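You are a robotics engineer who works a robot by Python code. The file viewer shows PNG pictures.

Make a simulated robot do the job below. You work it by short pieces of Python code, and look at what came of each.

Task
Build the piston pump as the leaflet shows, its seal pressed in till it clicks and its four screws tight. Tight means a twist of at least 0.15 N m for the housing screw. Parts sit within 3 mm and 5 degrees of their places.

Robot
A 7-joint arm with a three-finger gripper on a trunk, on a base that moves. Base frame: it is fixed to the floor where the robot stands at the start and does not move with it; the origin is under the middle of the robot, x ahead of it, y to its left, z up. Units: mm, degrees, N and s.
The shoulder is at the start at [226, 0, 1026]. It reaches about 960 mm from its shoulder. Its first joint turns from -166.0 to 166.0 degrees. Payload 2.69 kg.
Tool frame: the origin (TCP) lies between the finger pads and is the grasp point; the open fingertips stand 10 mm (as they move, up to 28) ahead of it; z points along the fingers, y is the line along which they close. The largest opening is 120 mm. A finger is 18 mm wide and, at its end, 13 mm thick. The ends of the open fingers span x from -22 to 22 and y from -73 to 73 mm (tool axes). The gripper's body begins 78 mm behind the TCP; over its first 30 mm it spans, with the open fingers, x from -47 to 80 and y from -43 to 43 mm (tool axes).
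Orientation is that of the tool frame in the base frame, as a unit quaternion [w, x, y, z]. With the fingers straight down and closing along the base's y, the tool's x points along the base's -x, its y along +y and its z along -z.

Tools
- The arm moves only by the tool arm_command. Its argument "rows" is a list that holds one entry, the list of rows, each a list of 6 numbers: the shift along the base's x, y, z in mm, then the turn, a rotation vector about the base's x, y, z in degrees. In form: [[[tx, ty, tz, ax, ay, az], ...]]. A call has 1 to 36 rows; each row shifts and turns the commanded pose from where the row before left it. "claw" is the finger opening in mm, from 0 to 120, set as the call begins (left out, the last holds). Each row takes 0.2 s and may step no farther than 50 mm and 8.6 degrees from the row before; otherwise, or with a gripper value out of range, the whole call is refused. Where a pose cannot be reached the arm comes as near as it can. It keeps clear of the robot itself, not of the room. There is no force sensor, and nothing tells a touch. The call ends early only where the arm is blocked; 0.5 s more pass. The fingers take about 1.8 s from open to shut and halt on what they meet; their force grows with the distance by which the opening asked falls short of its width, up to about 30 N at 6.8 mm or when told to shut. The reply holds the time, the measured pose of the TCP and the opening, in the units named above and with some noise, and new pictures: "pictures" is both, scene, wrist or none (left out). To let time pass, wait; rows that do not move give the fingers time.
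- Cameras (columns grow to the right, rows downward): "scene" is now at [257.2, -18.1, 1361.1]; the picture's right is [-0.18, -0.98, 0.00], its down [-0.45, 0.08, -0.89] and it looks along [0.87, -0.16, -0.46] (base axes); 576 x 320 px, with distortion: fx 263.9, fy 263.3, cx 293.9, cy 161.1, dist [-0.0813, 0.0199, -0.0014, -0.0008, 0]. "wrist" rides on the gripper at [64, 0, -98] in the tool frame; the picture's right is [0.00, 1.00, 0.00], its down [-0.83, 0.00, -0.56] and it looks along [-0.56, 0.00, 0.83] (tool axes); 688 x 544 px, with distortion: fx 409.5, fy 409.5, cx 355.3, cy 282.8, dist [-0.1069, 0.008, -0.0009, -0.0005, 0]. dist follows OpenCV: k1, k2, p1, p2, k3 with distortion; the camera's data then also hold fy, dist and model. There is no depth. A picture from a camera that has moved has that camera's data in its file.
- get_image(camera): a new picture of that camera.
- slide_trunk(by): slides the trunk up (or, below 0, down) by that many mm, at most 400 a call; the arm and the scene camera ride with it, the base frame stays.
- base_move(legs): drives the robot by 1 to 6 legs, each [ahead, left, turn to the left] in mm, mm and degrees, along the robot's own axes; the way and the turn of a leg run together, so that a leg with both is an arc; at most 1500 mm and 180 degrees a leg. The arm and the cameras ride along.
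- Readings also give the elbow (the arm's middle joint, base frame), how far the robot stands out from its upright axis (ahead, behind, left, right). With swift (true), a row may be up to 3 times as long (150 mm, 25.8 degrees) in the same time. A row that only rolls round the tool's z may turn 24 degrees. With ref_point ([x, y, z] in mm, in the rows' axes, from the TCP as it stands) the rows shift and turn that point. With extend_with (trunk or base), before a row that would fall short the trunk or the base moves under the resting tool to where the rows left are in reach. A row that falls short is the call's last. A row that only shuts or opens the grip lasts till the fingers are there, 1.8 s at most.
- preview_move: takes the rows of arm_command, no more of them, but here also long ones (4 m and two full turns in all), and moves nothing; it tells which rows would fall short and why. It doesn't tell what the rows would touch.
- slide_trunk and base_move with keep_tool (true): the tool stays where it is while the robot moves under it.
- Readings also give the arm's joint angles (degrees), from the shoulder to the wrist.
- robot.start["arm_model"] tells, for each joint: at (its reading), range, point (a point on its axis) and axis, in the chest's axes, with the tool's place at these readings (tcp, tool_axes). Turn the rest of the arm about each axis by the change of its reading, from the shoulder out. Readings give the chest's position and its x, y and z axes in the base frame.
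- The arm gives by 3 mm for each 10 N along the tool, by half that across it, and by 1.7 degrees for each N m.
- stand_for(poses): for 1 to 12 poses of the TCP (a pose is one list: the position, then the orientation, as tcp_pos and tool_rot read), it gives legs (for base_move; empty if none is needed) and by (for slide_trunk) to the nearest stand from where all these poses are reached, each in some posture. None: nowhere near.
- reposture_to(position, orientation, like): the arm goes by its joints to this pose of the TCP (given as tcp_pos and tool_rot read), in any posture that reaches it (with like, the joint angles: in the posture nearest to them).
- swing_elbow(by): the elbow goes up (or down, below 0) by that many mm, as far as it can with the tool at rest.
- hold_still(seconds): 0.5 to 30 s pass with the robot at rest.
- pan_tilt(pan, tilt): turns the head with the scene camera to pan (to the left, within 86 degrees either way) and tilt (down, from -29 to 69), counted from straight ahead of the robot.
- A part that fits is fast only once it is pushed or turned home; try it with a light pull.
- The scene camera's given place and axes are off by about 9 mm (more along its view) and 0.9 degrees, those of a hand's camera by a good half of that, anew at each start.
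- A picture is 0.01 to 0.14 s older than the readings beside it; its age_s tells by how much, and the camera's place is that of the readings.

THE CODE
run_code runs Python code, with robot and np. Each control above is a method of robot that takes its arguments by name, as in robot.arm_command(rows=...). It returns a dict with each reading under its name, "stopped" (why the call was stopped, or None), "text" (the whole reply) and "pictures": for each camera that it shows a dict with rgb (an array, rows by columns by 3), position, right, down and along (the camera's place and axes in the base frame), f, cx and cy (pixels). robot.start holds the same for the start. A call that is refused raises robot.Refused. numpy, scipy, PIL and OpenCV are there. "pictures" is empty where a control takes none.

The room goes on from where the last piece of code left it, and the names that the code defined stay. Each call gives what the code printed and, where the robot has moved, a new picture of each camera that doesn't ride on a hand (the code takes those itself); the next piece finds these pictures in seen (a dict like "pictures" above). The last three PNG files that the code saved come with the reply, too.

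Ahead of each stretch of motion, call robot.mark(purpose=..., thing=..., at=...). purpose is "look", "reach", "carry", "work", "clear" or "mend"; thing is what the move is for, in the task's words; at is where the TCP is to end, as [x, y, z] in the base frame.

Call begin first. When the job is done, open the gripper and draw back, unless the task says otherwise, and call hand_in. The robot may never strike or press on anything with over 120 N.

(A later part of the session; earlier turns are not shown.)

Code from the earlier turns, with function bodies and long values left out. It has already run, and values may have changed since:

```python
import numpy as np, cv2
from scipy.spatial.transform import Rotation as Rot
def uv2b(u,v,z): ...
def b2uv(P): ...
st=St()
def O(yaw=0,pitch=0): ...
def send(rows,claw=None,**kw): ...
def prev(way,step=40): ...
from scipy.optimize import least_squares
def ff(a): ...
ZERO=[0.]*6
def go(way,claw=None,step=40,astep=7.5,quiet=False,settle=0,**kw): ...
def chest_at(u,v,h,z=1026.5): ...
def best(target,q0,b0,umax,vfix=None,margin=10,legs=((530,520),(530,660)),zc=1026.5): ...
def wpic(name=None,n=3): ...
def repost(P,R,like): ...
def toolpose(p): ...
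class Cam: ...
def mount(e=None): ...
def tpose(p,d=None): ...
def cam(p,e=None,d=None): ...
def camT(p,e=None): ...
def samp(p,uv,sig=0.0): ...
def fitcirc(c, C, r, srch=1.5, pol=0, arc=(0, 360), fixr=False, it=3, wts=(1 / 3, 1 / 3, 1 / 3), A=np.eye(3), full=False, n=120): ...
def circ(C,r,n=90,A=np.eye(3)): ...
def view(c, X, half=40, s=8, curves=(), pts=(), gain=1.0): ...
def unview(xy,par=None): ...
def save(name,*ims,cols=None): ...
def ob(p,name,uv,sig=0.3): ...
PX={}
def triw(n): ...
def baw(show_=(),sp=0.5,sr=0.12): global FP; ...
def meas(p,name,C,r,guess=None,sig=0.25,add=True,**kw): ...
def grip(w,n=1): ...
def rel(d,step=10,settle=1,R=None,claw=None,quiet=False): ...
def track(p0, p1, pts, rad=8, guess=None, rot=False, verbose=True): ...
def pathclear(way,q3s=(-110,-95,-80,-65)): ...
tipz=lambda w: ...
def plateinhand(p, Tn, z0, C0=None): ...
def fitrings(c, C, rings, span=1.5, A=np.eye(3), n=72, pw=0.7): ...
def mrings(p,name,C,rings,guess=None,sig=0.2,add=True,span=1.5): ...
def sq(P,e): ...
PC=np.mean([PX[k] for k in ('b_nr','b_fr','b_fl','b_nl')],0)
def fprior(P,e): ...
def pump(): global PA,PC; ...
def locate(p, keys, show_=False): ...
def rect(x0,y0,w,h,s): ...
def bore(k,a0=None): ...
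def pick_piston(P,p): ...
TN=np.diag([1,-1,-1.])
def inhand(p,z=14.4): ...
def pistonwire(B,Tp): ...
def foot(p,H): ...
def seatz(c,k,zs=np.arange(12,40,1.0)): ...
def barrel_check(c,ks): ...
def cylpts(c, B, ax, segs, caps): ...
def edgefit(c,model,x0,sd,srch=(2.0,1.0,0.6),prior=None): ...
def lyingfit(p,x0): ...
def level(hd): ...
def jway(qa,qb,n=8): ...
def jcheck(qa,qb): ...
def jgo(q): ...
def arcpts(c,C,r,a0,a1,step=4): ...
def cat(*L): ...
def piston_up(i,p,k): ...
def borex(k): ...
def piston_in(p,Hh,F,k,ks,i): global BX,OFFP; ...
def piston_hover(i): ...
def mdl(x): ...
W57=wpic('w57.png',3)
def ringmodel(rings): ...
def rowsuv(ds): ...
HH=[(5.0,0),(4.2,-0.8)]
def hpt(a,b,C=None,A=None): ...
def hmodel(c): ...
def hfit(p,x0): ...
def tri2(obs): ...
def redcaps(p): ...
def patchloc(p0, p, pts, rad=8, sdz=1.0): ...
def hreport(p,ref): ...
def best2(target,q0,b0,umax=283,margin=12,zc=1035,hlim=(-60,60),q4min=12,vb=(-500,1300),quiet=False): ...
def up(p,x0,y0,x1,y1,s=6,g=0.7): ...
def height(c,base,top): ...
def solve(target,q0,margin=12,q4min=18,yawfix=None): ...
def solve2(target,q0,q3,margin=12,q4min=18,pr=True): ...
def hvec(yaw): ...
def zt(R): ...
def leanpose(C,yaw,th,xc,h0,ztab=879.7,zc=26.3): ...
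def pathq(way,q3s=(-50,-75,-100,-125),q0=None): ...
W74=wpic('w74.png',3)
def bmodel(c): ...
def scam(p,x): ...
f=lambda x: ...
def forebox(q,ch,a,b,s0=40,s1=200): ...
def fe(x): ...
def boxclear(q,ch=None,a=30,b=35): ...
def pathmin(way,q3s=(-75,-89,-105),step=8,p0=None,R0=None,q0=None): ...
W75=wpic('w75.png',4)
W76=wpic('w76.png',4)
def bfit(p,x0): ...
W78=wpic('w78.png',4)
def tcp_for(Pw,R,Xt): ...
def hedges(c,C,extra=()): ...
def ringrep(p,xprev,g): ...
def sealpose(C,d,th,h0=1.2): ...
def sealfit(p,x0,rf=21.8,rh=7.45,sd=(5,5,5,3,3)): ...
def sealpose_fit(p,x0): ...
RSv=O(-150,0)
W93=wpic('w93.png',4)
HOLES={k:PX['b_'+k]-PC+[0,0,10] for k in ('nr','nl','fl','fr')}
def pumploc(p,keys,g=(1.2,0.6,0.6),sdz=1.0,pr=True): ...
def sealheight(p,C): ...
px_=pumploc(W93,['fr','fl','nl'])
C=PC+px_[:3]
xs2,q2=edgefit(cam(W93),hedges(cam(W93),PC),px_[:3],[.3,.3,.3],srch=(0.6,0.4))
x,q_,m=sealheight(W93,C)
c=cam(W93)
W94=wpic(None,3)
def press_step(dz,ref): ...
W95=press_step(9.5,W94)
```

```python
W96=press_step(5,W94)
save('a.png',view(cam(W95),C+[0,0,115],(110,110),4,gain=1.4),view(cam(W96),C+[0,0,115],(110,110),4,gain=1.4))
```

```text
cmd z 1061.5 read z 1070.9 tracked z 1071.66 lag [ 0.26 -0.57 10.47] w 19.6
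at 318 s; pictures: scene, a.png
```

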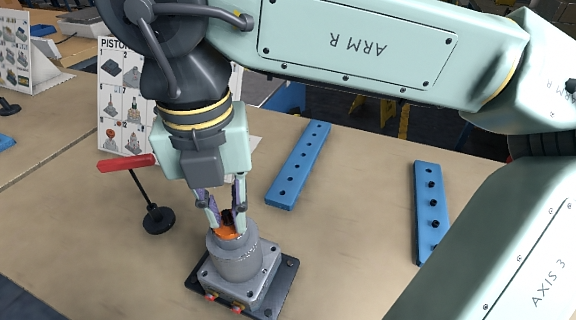

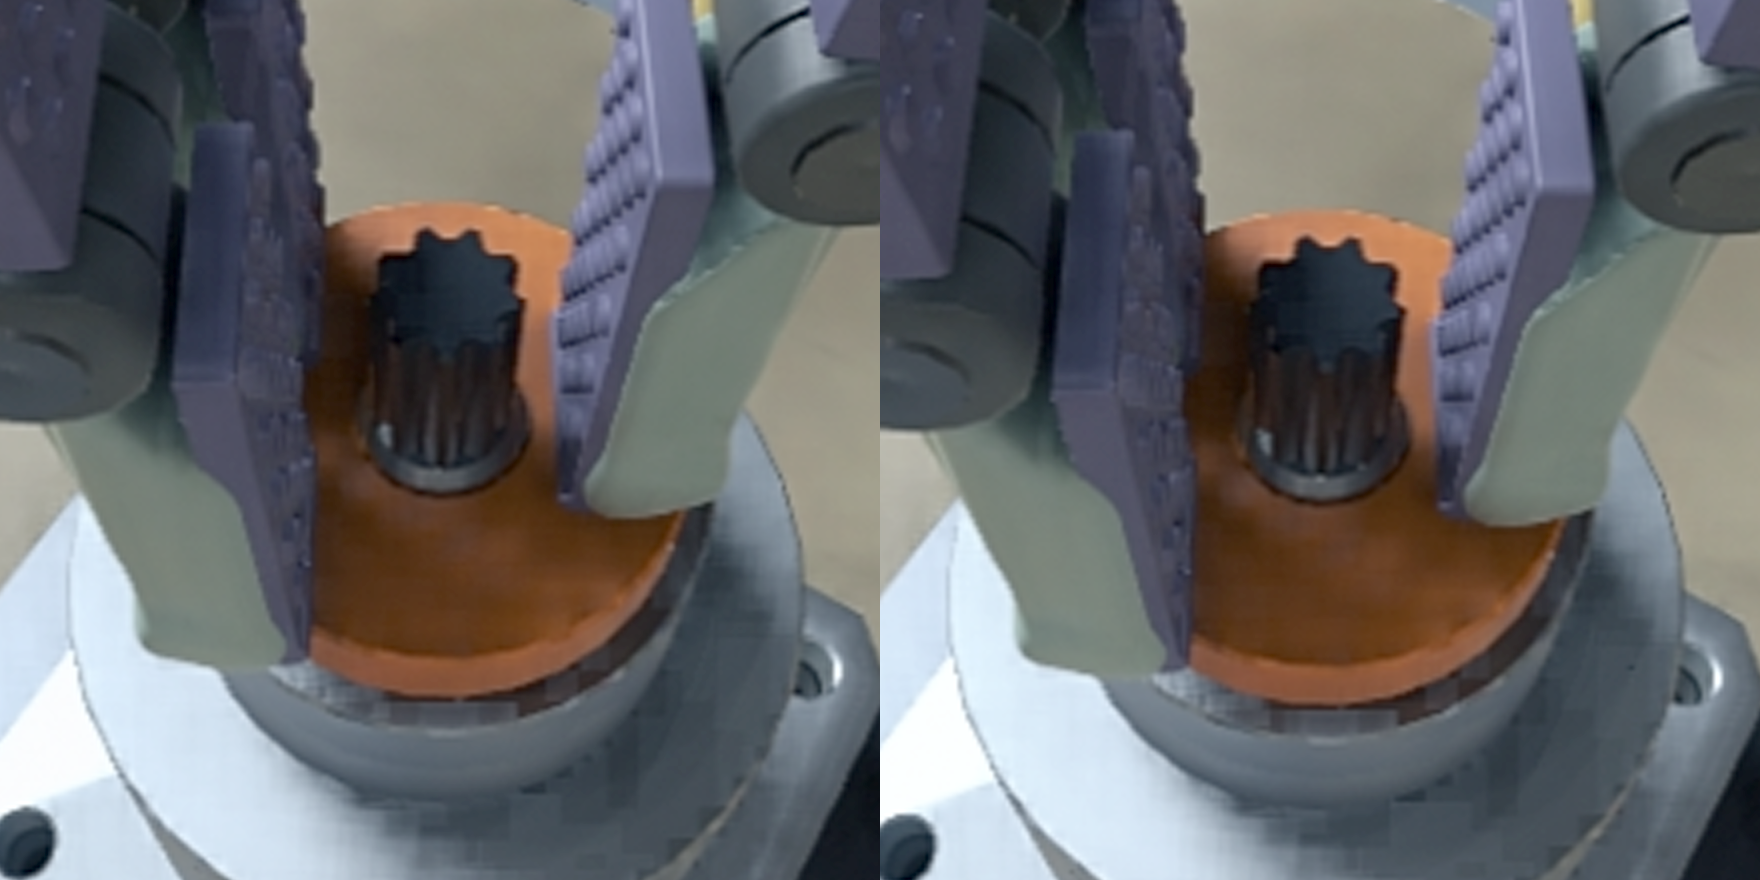

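```python
def jointfit(p,C,x0=None):
    c=cam(p); a0=np.degrees(np.arctan2(c.t[1]-C[1],c.t[0]-C[0]))
    def m(x):
        P=[];N=[]
        for r,z,a,b in ((21.7,110.6+x[3],a0+152,a0+208),(21.8,110.6+x[3]-x[4],a0-30,a0+45),(24.9,110.2,a0-30,a0+55),(25,86.8,a0-40,a0+45),(38,86.2,a0-75,a0+80),(7.6,110.6+x[3],a0-60,a0+60)):
            th=np.radians(np.arange(a,b,2.0 if r>10 else 8)); e=np.c_[np.cos(th),np.sin(th),np.zeros(len(th))]; P.append(e*r+C+[0,0,z]+x[:3]); N.append(e)
        return np.concatenate(P),np.concatenate(N)
    x,q=edgefit(c,m,[-0.4,-0.2,0,9.8,9] if x0 is None else x0,[2,2,0.4,3,3],srch=(1.0,0.6,0.4,0.4)); return x,q,m
ims=[]
for p in (W93,W94,W95,W96):
    x,q_,m=jointfit(p,C); print(x,round(q_,2),'gap',round(x[3]-x[4],2)); ims.append(view(cam(p),C+[0,0,112],(70,85),5,[m(x)[0]],gain=1.4))
save('a.png',*ims,cols=2)
```

```text
[-0.65 -0.38  0.07  9.93 10.68] 0.22 gap -0.75
[-0.73 -0.53  0.06 10.08 10.9 ] 0.2 gap -0.82
[-1.49 -0.62 -1.91  8.64 10.76] 0.19 gap -2.12
[-1.53 -0.65 -3.83  8.81 10.87] 0.18 gap -2.05
at 318 s; pictures: a.png
```

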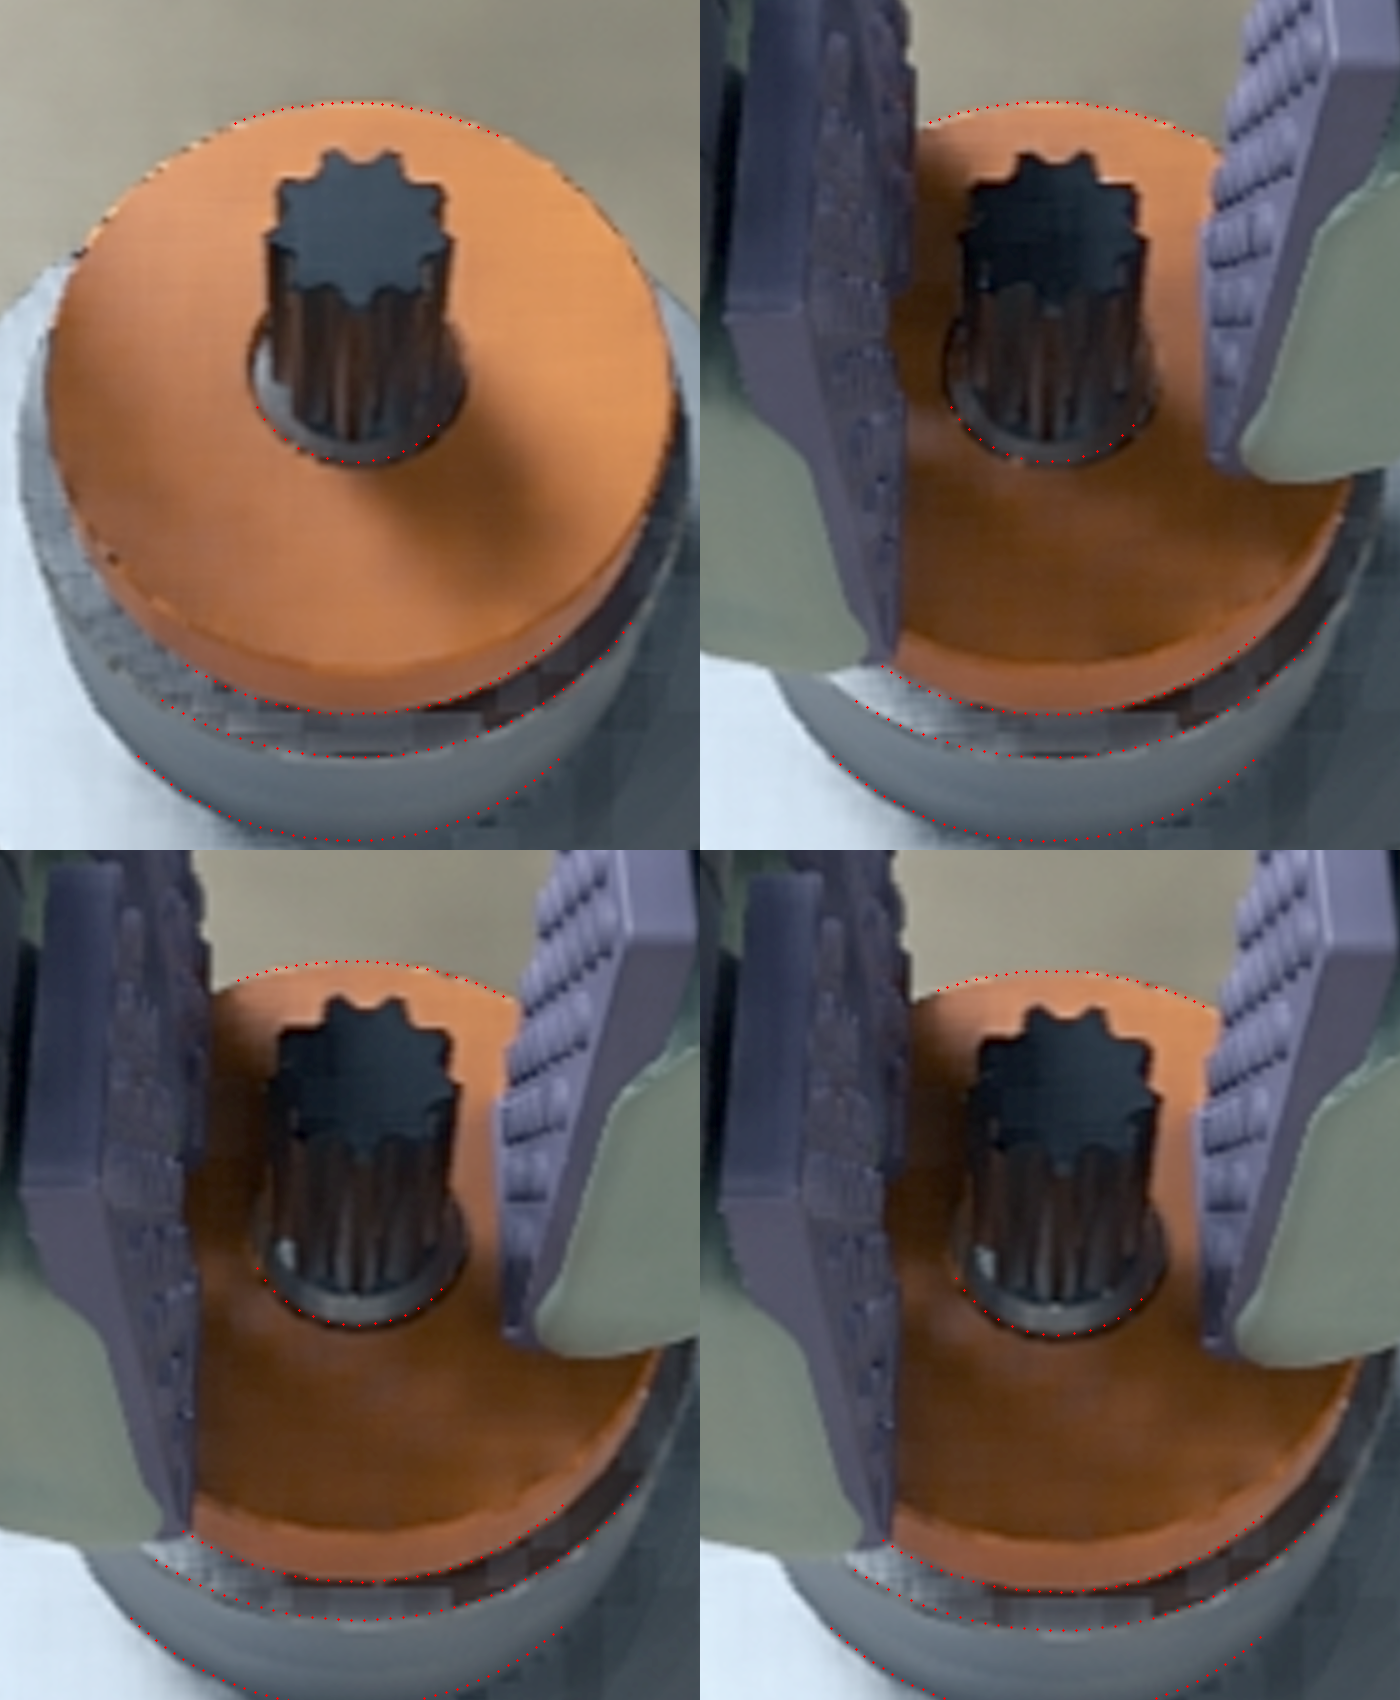

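```python
ims=[]
for p in (W74,W75,W76,W78):
    c=cam(p); a0=np.degrees(np.arctan2(c.t[1]-212,c.t[0]-1114))
    lim={W74['id']:(-85,25),W75['id']:(-85,-15),W76['id']:(-85,-15),W78['id']:(-85,-25)}[p['id']]
    def m(x):
        P=[];N=[]; Cc=np.array([x[0],x[1],879.7])
        for r,z,a,b in ((21.8,x[2],a0+lim[0],a0+lim[1]),(21.8,x[3],a0+lim[0],a0+lim[1]),(x[4],0,a0+lim[0]+15,a0+lim[1]),(21.6,x[2],a0-150,a0-95)):
            th=np.radians(np.arange(a,b,2.0)); e=np.c_[np.cos(th),np.sin(th),np.zeros(len(th))]; P.append(e*r+Cc+[0,0,z]); N.append(e*0.3+[0,0,1.0] if b>a0-90 else e)
        return np.concatenate(P),np.concatenate(N)
    x,q_=edgefit(c,m,[1113.6,212.6,17.2,8.3,15.8],[1.5,1.0,3,3,0.2],srch=(1.5,0.9,0.6)); print(x,round(q_,2),'flange',round(x[2]-x[3],2))
    ims.append(view(c,[1118,212,888],(32,26),12,[m(x)[0]],gain=1.4))
save('a.png',*ims,cols=2)
ct=camT(W96)
for z in (28,29,30,31):
    print(z,fitcirc(ct,[0,0,z],21.7,1.5,arc=[(-28,45),(152,208)],A=TN))
```

```text
[1114.82  213.76   17.44    8.87   15.84] 0.07 flange 8.57
[1113.77  212.88   16.51    8.     15.82] 0.09 flange 8.51
[1114.98  212.39   16.55    8.08   15.81] 0.17 flange 8.47
[1114.18  208.67   16.44    7.95   15.8 ] 0.08 flange 8.49
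28 (array([ 0.3 , -0.53, 28.  ]), np.float64(21.360811144254242), np.float64(0.06456191048912512))
29 (array([-0.2 , -0.56, 29.  ]), np.float64(21.532553226527675), np.float64(0.06515617585793285))
30 (array([-0.7 , -0.58, 30.  ]), np.float64(21.704170521079476), np.float64(0.06509754612993232))
31 (array([-1.2, -0.6, 31. ]), np.float64(21.87810727950591), np.float64(0.06427571391366337))
at 318 s; pictures: a.png
```

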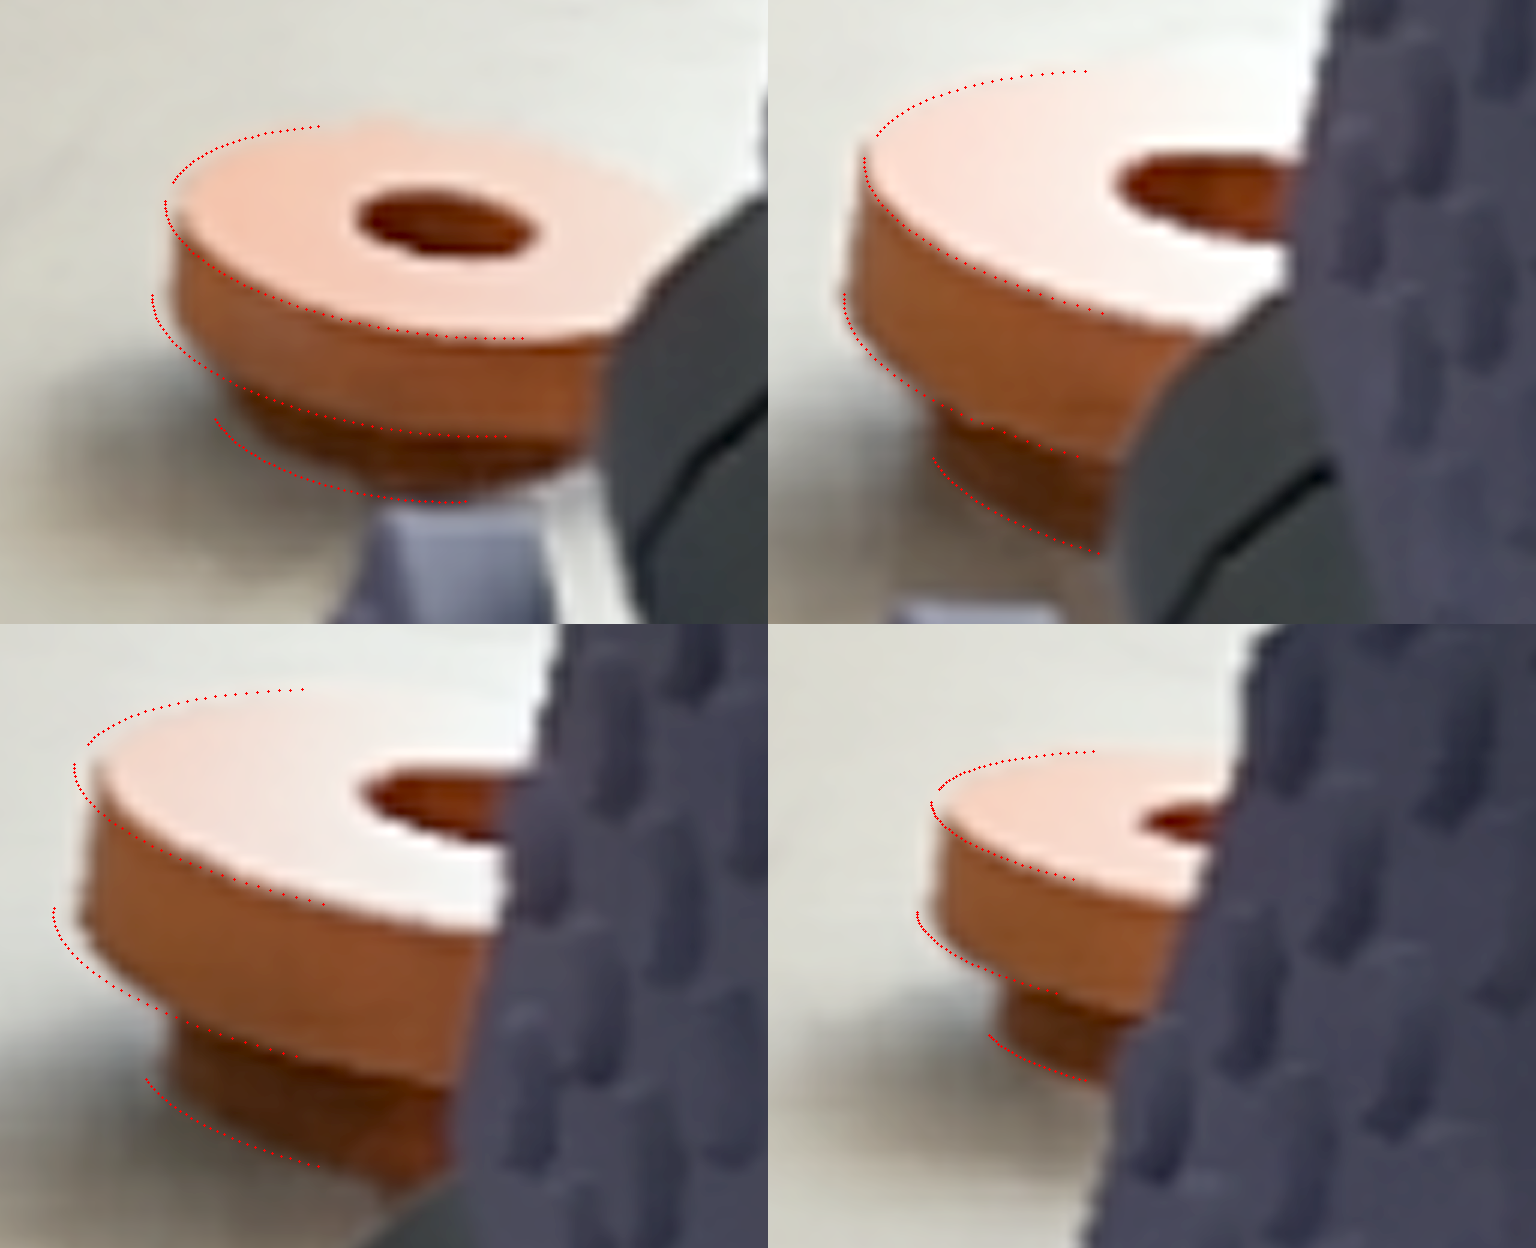

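```python
W97=press_step(5.2,W94)
x,q_,m=jointfit(W97,C+[-0.8,-0.4,-5]); print(x,round(q_,2),'gap',round(x[3]-x[4],2))
save('a.png',view(camT(W96),[0,0,30],(110,110),4,gain=1.4),view(camT(W97),[0,0,30],(110,110),4,gain=1.4))
```

```text
cmd z 1056.3 read z 1070.9 tracked z 1071.58 lag [ 0.33 -0.52 15.58] w 20.1
[-0.86 -0.12 -0.57  8.62 10.82] 0.19 gap -2.2
at 319 s; pictures: scene, a.png
```

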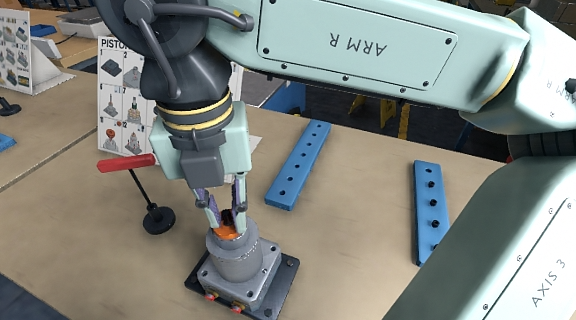

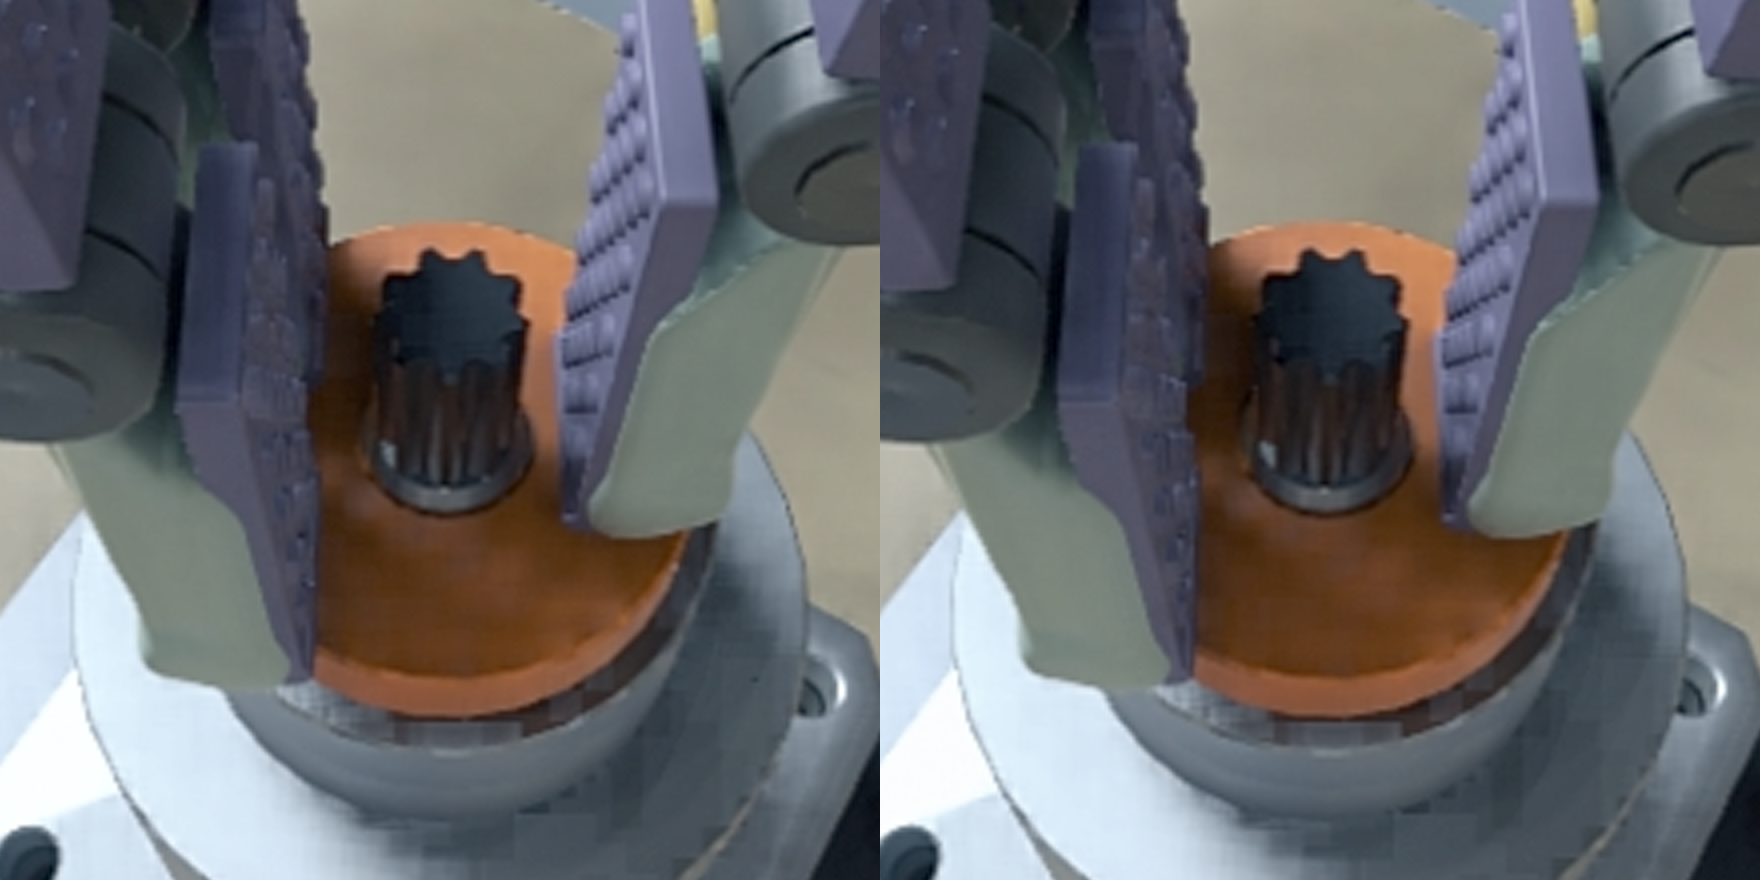

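```python
P=b2uv(st.cp)
go([((P[0],P[1],1075.5),RSv)],step=8,quiet=True)
send([ZERO]*2,claw=52)
W98=wpic(None,3)
go([((P[0]+0.1,P[1]+0.3,1065.3),RSv)],step=5,quiet=True)
grip(38.2,2)
W99=wpic('w99.png',3)
rel([0,0,4.0],step=2,settle=2)
W100=wpic(None,3)
for nm,pts in (('housing holes',[C+HOLES['fr'],C+HOLES['fl']]),('base bolt',None)):
    if pts is None:
        c=cam(W99); pts=[c.on(ff((430,835)),897.0),c.on(ff((942,828)),897.0)]
    print(nm,track(W99,W100,pts,rad=7,verbose=False))
for p in (W98,W99,W100):
    print(jointfit(p,C+[-0.6,-0.3,0])[0],fitcirc(camT(p),[0,0,21.5 if p is not W98 else 32],21.5,2.0,arc=[(-28,45),(152,208)],A=TN))
save('a.png',view(camT(W99),[0,0,30],(130,130),3,gain=1.4),view(camT(W100),[0,0,30],(130,130),3,gain=1.4))
```

```text
grip 43.6 t 323.4 err [-0.88  1.09  0.2 ]
t 324.5 tcp uv [ 672.34  -68.19 1069.2 ] yaw-TH,pitch,roll [-150.01   -0.07    0.15] w 43.6 q [34.2, 117.7, -48.2, 128.2, -42.2, 100.1, 78.9] elbow [ 764. -406. 1215.] trunk [-603.0, 10.0] stopped None
   err to cmd [-0.46  0.61 -0.1 ] [-0.07 -0.15 -0.01]
housing holes [ 0.06  0.06 -0.03]
base bolt [ 0.18 -0.08 -0.35]
[ 0.01 -0.   -0.19  8.53 10.9 ] (array([ 0.39, -0.59, 32.  ]), np.float64(21.32390388729376), np.float64(0.055688308688110276))
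[-0.48 -0.62  0.14  8.75 10.99] (array([ 0.19,  0.31, 21.5 ]), np.float64(21.481998965602592), np.float64(0.08234955104952081))
[-0.25 -0.46  0.44 11.56 10.17] (array([ 0.18,  0.41, 21.5 ]), np.float64(21.468896936710475), np.float64(0.060838576095832764))
at 325 s; pictures: scene, w99.png, a.png
```

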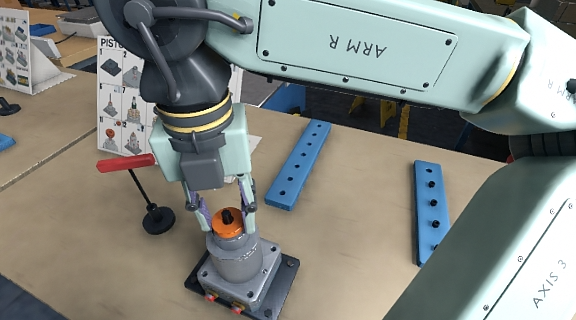

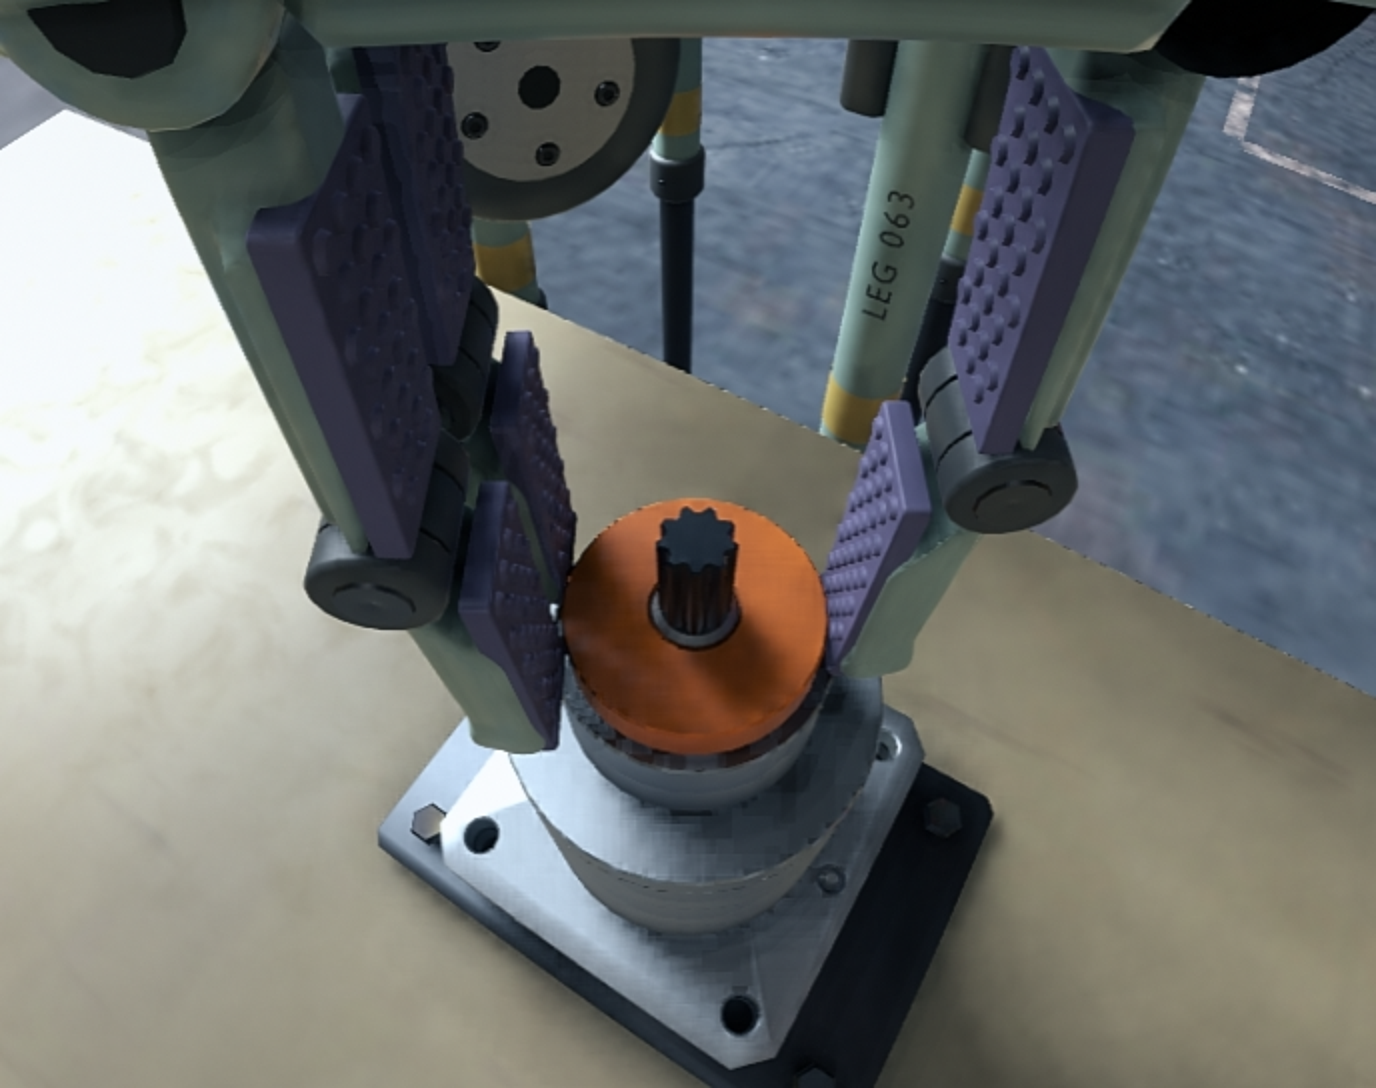

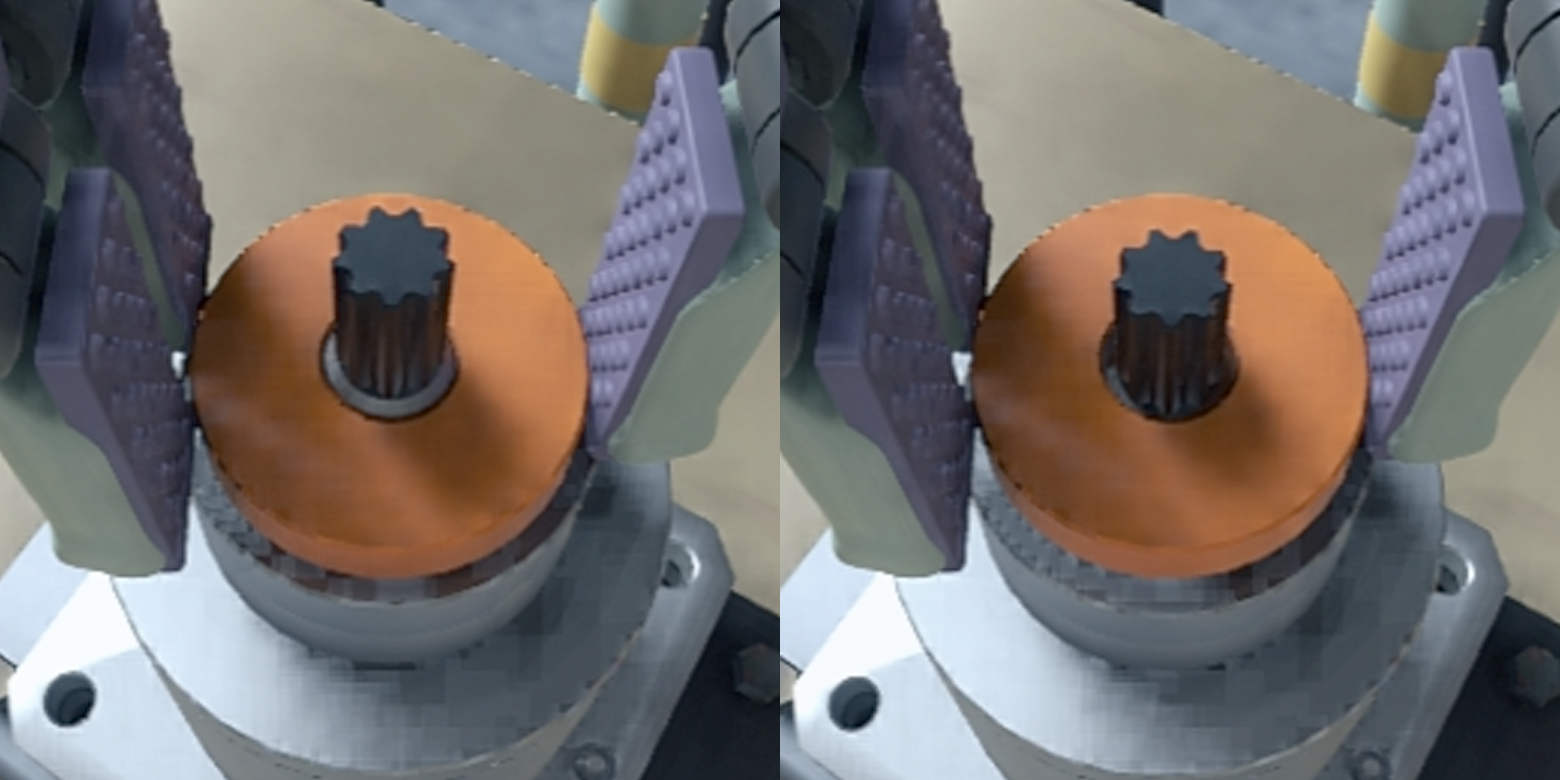

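```python
robot.mark(purpose='mend',thing='seal',at=list(map(float,uv2b(672.6,-68.8,1065))))
P=b2uv(st.cp); print(P)
go([((P[0],P[1],1086),RSv)],step=7,quiet=True)
go([((P[0],P[1],1068.2),RSv)],step=5,settle=2,quiet=True)
def sealstate(ref=W99):
    p=wpic(None,3)
    d=track(ref,p,[C+HOLES['fr'],C+HOLES['fl']],rad=7,verbose=False); dz=b2uv(p['cp']-ref['cp'])[2]+d[2]
    s=fitcirc(camT(p),[0.2,0.3,21.5],21.48,1.5,arc=[(-28,45),(152,208)],A=TN)
    print('cmd z',b2uv(st.cp)[2].round(1),'read z',st.p[2],'tool above old stop',dz.round(2),'lag',d.round(2),'in hand',s[0][:2],s[1].round(2),'w',st.w); return p
SP=[sealstate()]
for i in range(5):
    rel([0,0,-1.2],step=2,settle=1,quiet=True); SP.append(sealstate())
```

```text
[ 672.8  -68.8 1069.3]
cmd z 1068.2 read z 1067.6 tool above old stop 2.89 lag [ 0.07 -0.01 -0.01] in hand [0.18 0.4 ] 21.47 w 43.6
cmd z 1067.0 read z 1066.1 tool above old stop 1.92 lag [ 0.11 -0.01  0.22] in hand [0.19 0.41] 21.47 w 43.6
cmd z 1065.8 read z 1065.6 tool above old stop 1.14 lag [ 0.04 -0.02  0.64] in hand [0.18 0.32] 21.47 w 43.6
cmd z 1064.6 read z 1065.4 tool above old stop 1.03 lag [0.04 0.02 1.73] in hand [0.19 0.35] 21.47 w 43.6
cmd z 1063.4 read z 1064.4 tool above old stop -0.01 lag [-0.    0.07  1.89] in hand [0.19 0.35] 21.46 w 43.6
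cmd z 1062.2 read z 1064.4 tool above old stop 0.1 lag [0.05 0.12 3.2 ] in hand [0.19 0.38] 21.46 w 43.6
at 330 s; pictures: scene
```

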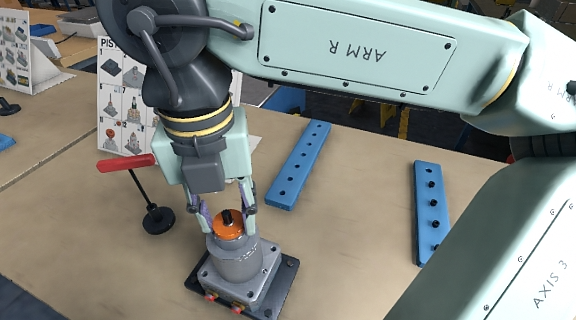

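```python
robot.mark(purpose='work',thing='seal',at=list(map(float,uv2b(672.6,-68.8,1065))))
rel([0,0,-4.5],step=2.5,settle=1,quiet=True); SP.append(sealstate())
P=b2uv(st.cp)
go([((P[0],P[1],1065.0),RSv)],step=3,settle=1,quiet=True); SP.append(sealstate())
rel([0,0,1.2],step=2,settle=2,quiet=True); SP.append(sealstate())
save('a.png',view(camT(W99),[0,0,30],(110,110),4,gain=1.4),view(camT(SP[-1]),[0,0,30],(110,110),4,gain=1.4))
c=cam(W99); pts=[c.on(ff((430,835)),897.0),c.on(ff((942,828)),897.0)]; print('vs base bolts',track(W99,SP[-1],pts,rad=7,verbose=False))
```

```text
cmd z 1057.7 read z 1063.0 tool above old stop -1.03 lag [0.1  0.19 6.57] in hand [-0.15 -0.13] 21.74 w 43.6
cmd z 1065.0 read z 1062.8 tool above old stop -1.39 lag [ 0.03 -0.13 -1.09] in hand [-0.44  0.32] 21.76 w 43.6
cmd z 1066.2 read z 1062.9 tool above old stop -1.29 lag [ 0.06 -0.16 -2.19] in hand [-0.46  0.3 ] 21.75 w 43.6
vs base bolts [ 0.02 -0.16 -2.37]
at 332 s; pictures: scene, a.png
```

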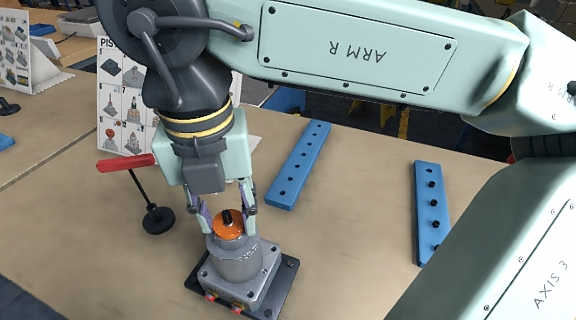

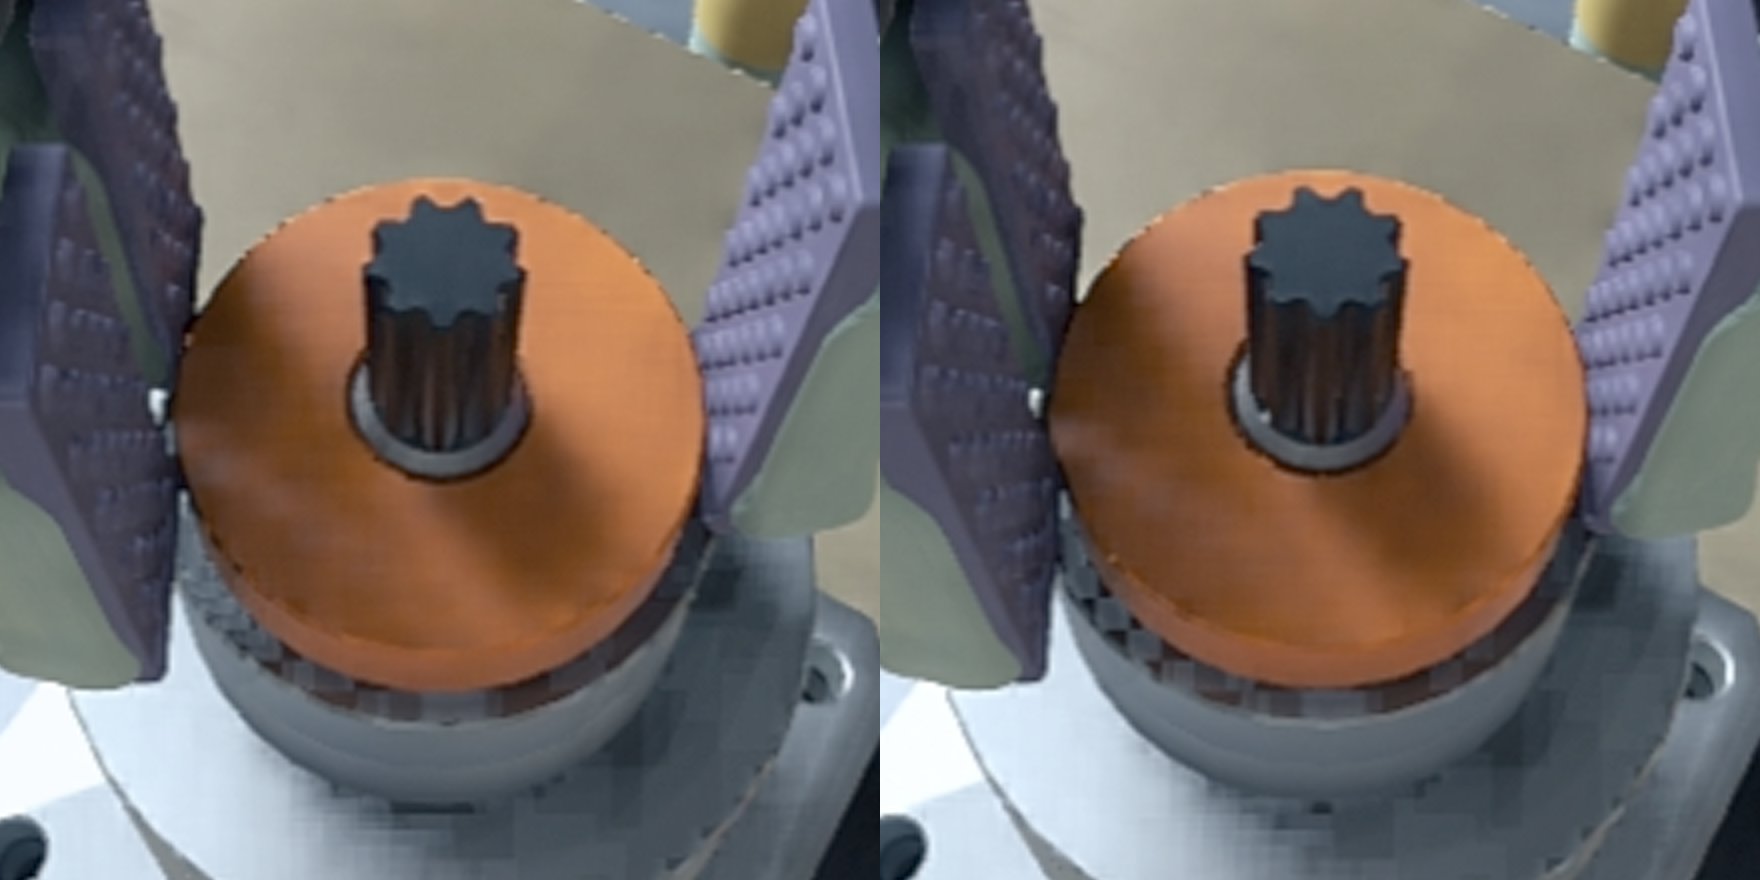

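```python
robot.mark(purpose='clear',thing='seal',at=list(map(float,uv2b(672.6,-68.8,1100))))
send(rowsuv([(0,0,-2.0)])+[ZERO],claw=54)
P=b2uv(st.cp)
go([((P[0],P[1],1084),RSv)],step=14,quiet=True)
W101=wpic(None,3); x,q_,m=jointfit(W101,C+[-0.6,-0.3,0]); print('seal after release',x,q_)
SC={1:np.array([829.5,-390.5,904.7]),2:np.array([884.5,-387.5,904.7]),3:np.array([940.3,-384.3,904.7]),4:np.array([995.5,-381,904.7])}
YW={'fr':-206.6,'fl':-116.6,'nl':-26.6,'nr':63.4}
R1=O(YW['fr'],0)
way=[((P[0],P[1],1102),O(-153)),((730,-160,1090),O(-172)),((820,-370,985),R1),((SC[1][0],SC[1][1],955),R1)]
prev(way+[((SC[1][0],SC[1][1],925),R1)])
robot.mark(purpose='reach',thing='housing screw',at=list(map(float,uv2b(SC[1][0],SC[1][1],925.5))))
go(way[:1],step=14,quiet=True)
go(way[1:],claw=27,step=40,astep=8,settle=2)
W102=wpic('w102.png',4)
```

```text
seal after release [ 0.28 -0.6  -0.15  8.43 11.01] 0.17271368655842534
13 every row is in reach
t 337.7 tcp uv [ 828.71 -391.12  952.6 ] yaw-TH,pitch,roll [153.16   0.36  -0.06] w 26.9 q [88.0, 105.2, -70.5, 124.5, -66.0, 96.8, 67.1] elbow [ 537. -595. 1133.] trunk [-603.0, 10.0] stopped None
   err to cmd [-0.79 -0.62 -2.4 ] [ 0.16  0.32 -0.24]
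at 338 s; pictures: scene, w102.png
```

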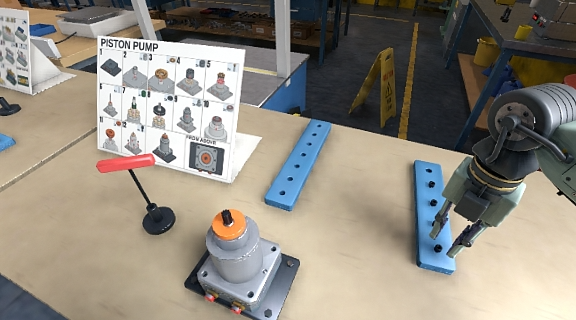

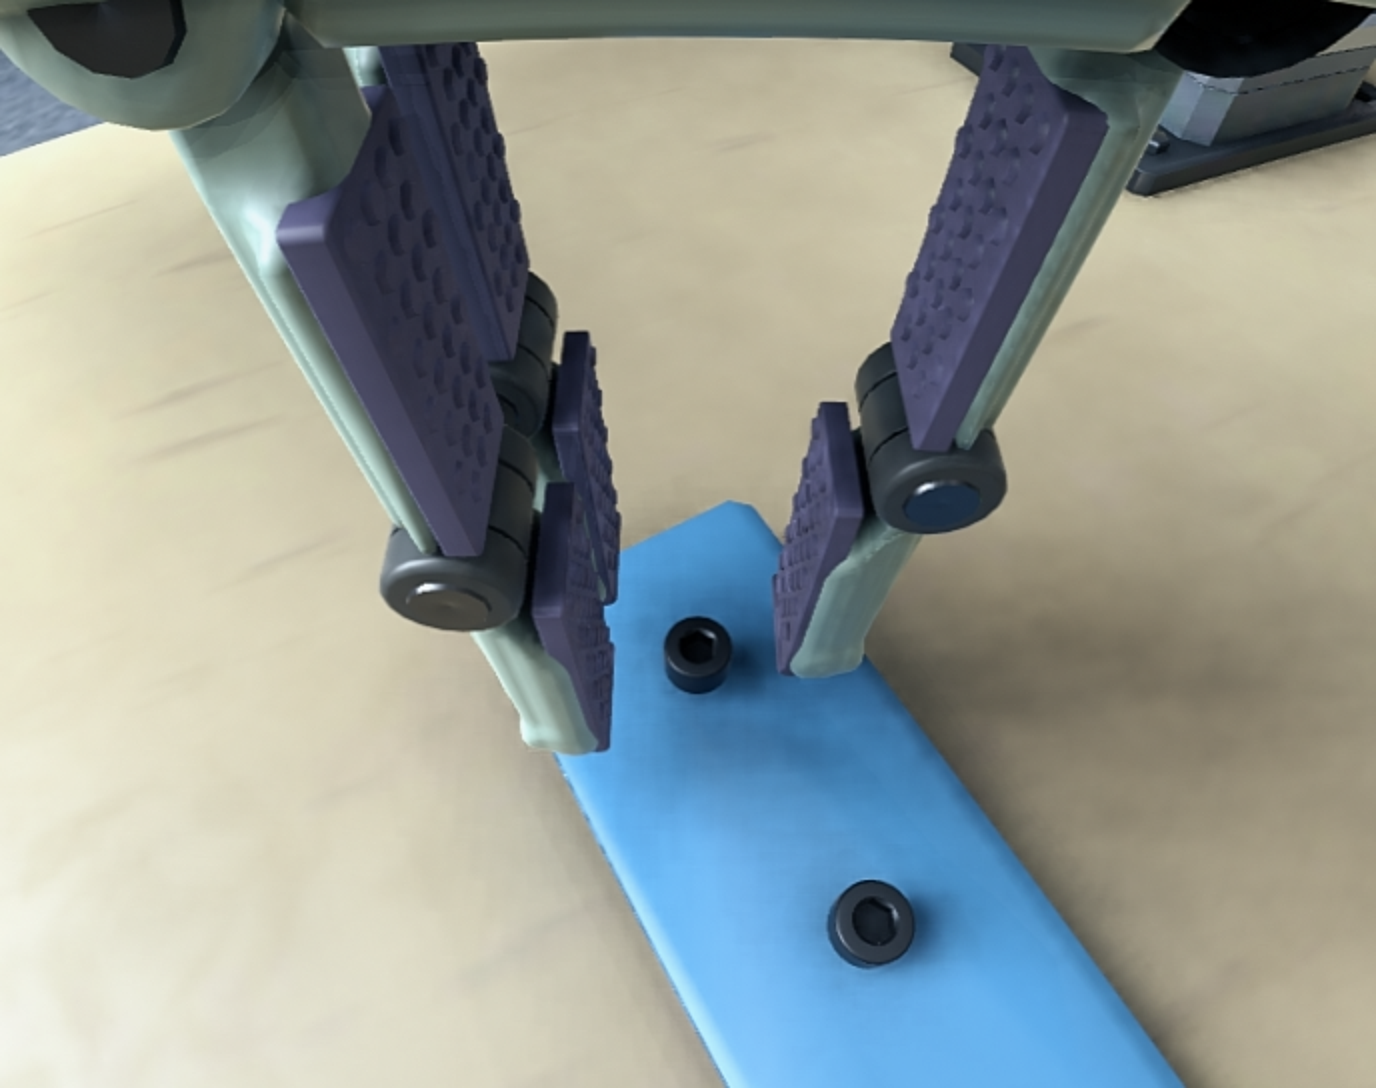

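```python
c=cam(W102); t,R=tpose(W102); print('tool',t,'tool-cmd',t-b2uv(st.cp))
H1_=c.on(ff((698,648)),904.7); H2_=c.on(ff((872,921)),904.7)
a=fitcirc(c,H1_,6.5,1.2,arc=(70,240)); b=fitcirc(c,H2_,6.5,1.2,arc=(60,250)); print(a,b,np.linalg.norm(a[0]-b[0]))
ims=[view(c,H1_-[0,0,3],28,12,[circ(a[0],a[1],40),circ(a[0]-[0,0,10],a[1],40)],gain=2.2),view(c,H2_-[0,0,3],28,12,[circ(b[0],b[1],40)],gain=2.2)]
c=cam(W57); H4=c.on(ff((1287,299)),904.7); print(H4)
ims.append(view(c,H4-[0,0,6],28,12,[circ(H4,6.5,40),circ(H4-[0,0,10],6.5,40),circ(H4-[0,0,14],4,40)],gain=2.2))
save('a.png',*ims)
```

```text
tool [ 829.28 -391.5   953.54] tool-cmd [-0.22 -1.   -1.46]
(array([ 824.75, -388.14,  904.7 ]), np.float64(6.5629747771339755), np.float64(0.018354153791808804)) (array([ 882.25, -385.09,  904.7 ]), np.float64(6.75295455603548), np.float64(0.021079873931093118)) 57.58601507160011
[ 942.06 -386.38  904.7 ]
at 338 s; pictures: none, as the robot has not moved
```

```python
save('b.png',*ims[:2]); save('c.png',ims[2])
```

```text
at 338 s; pictures: b.png, c.png
```

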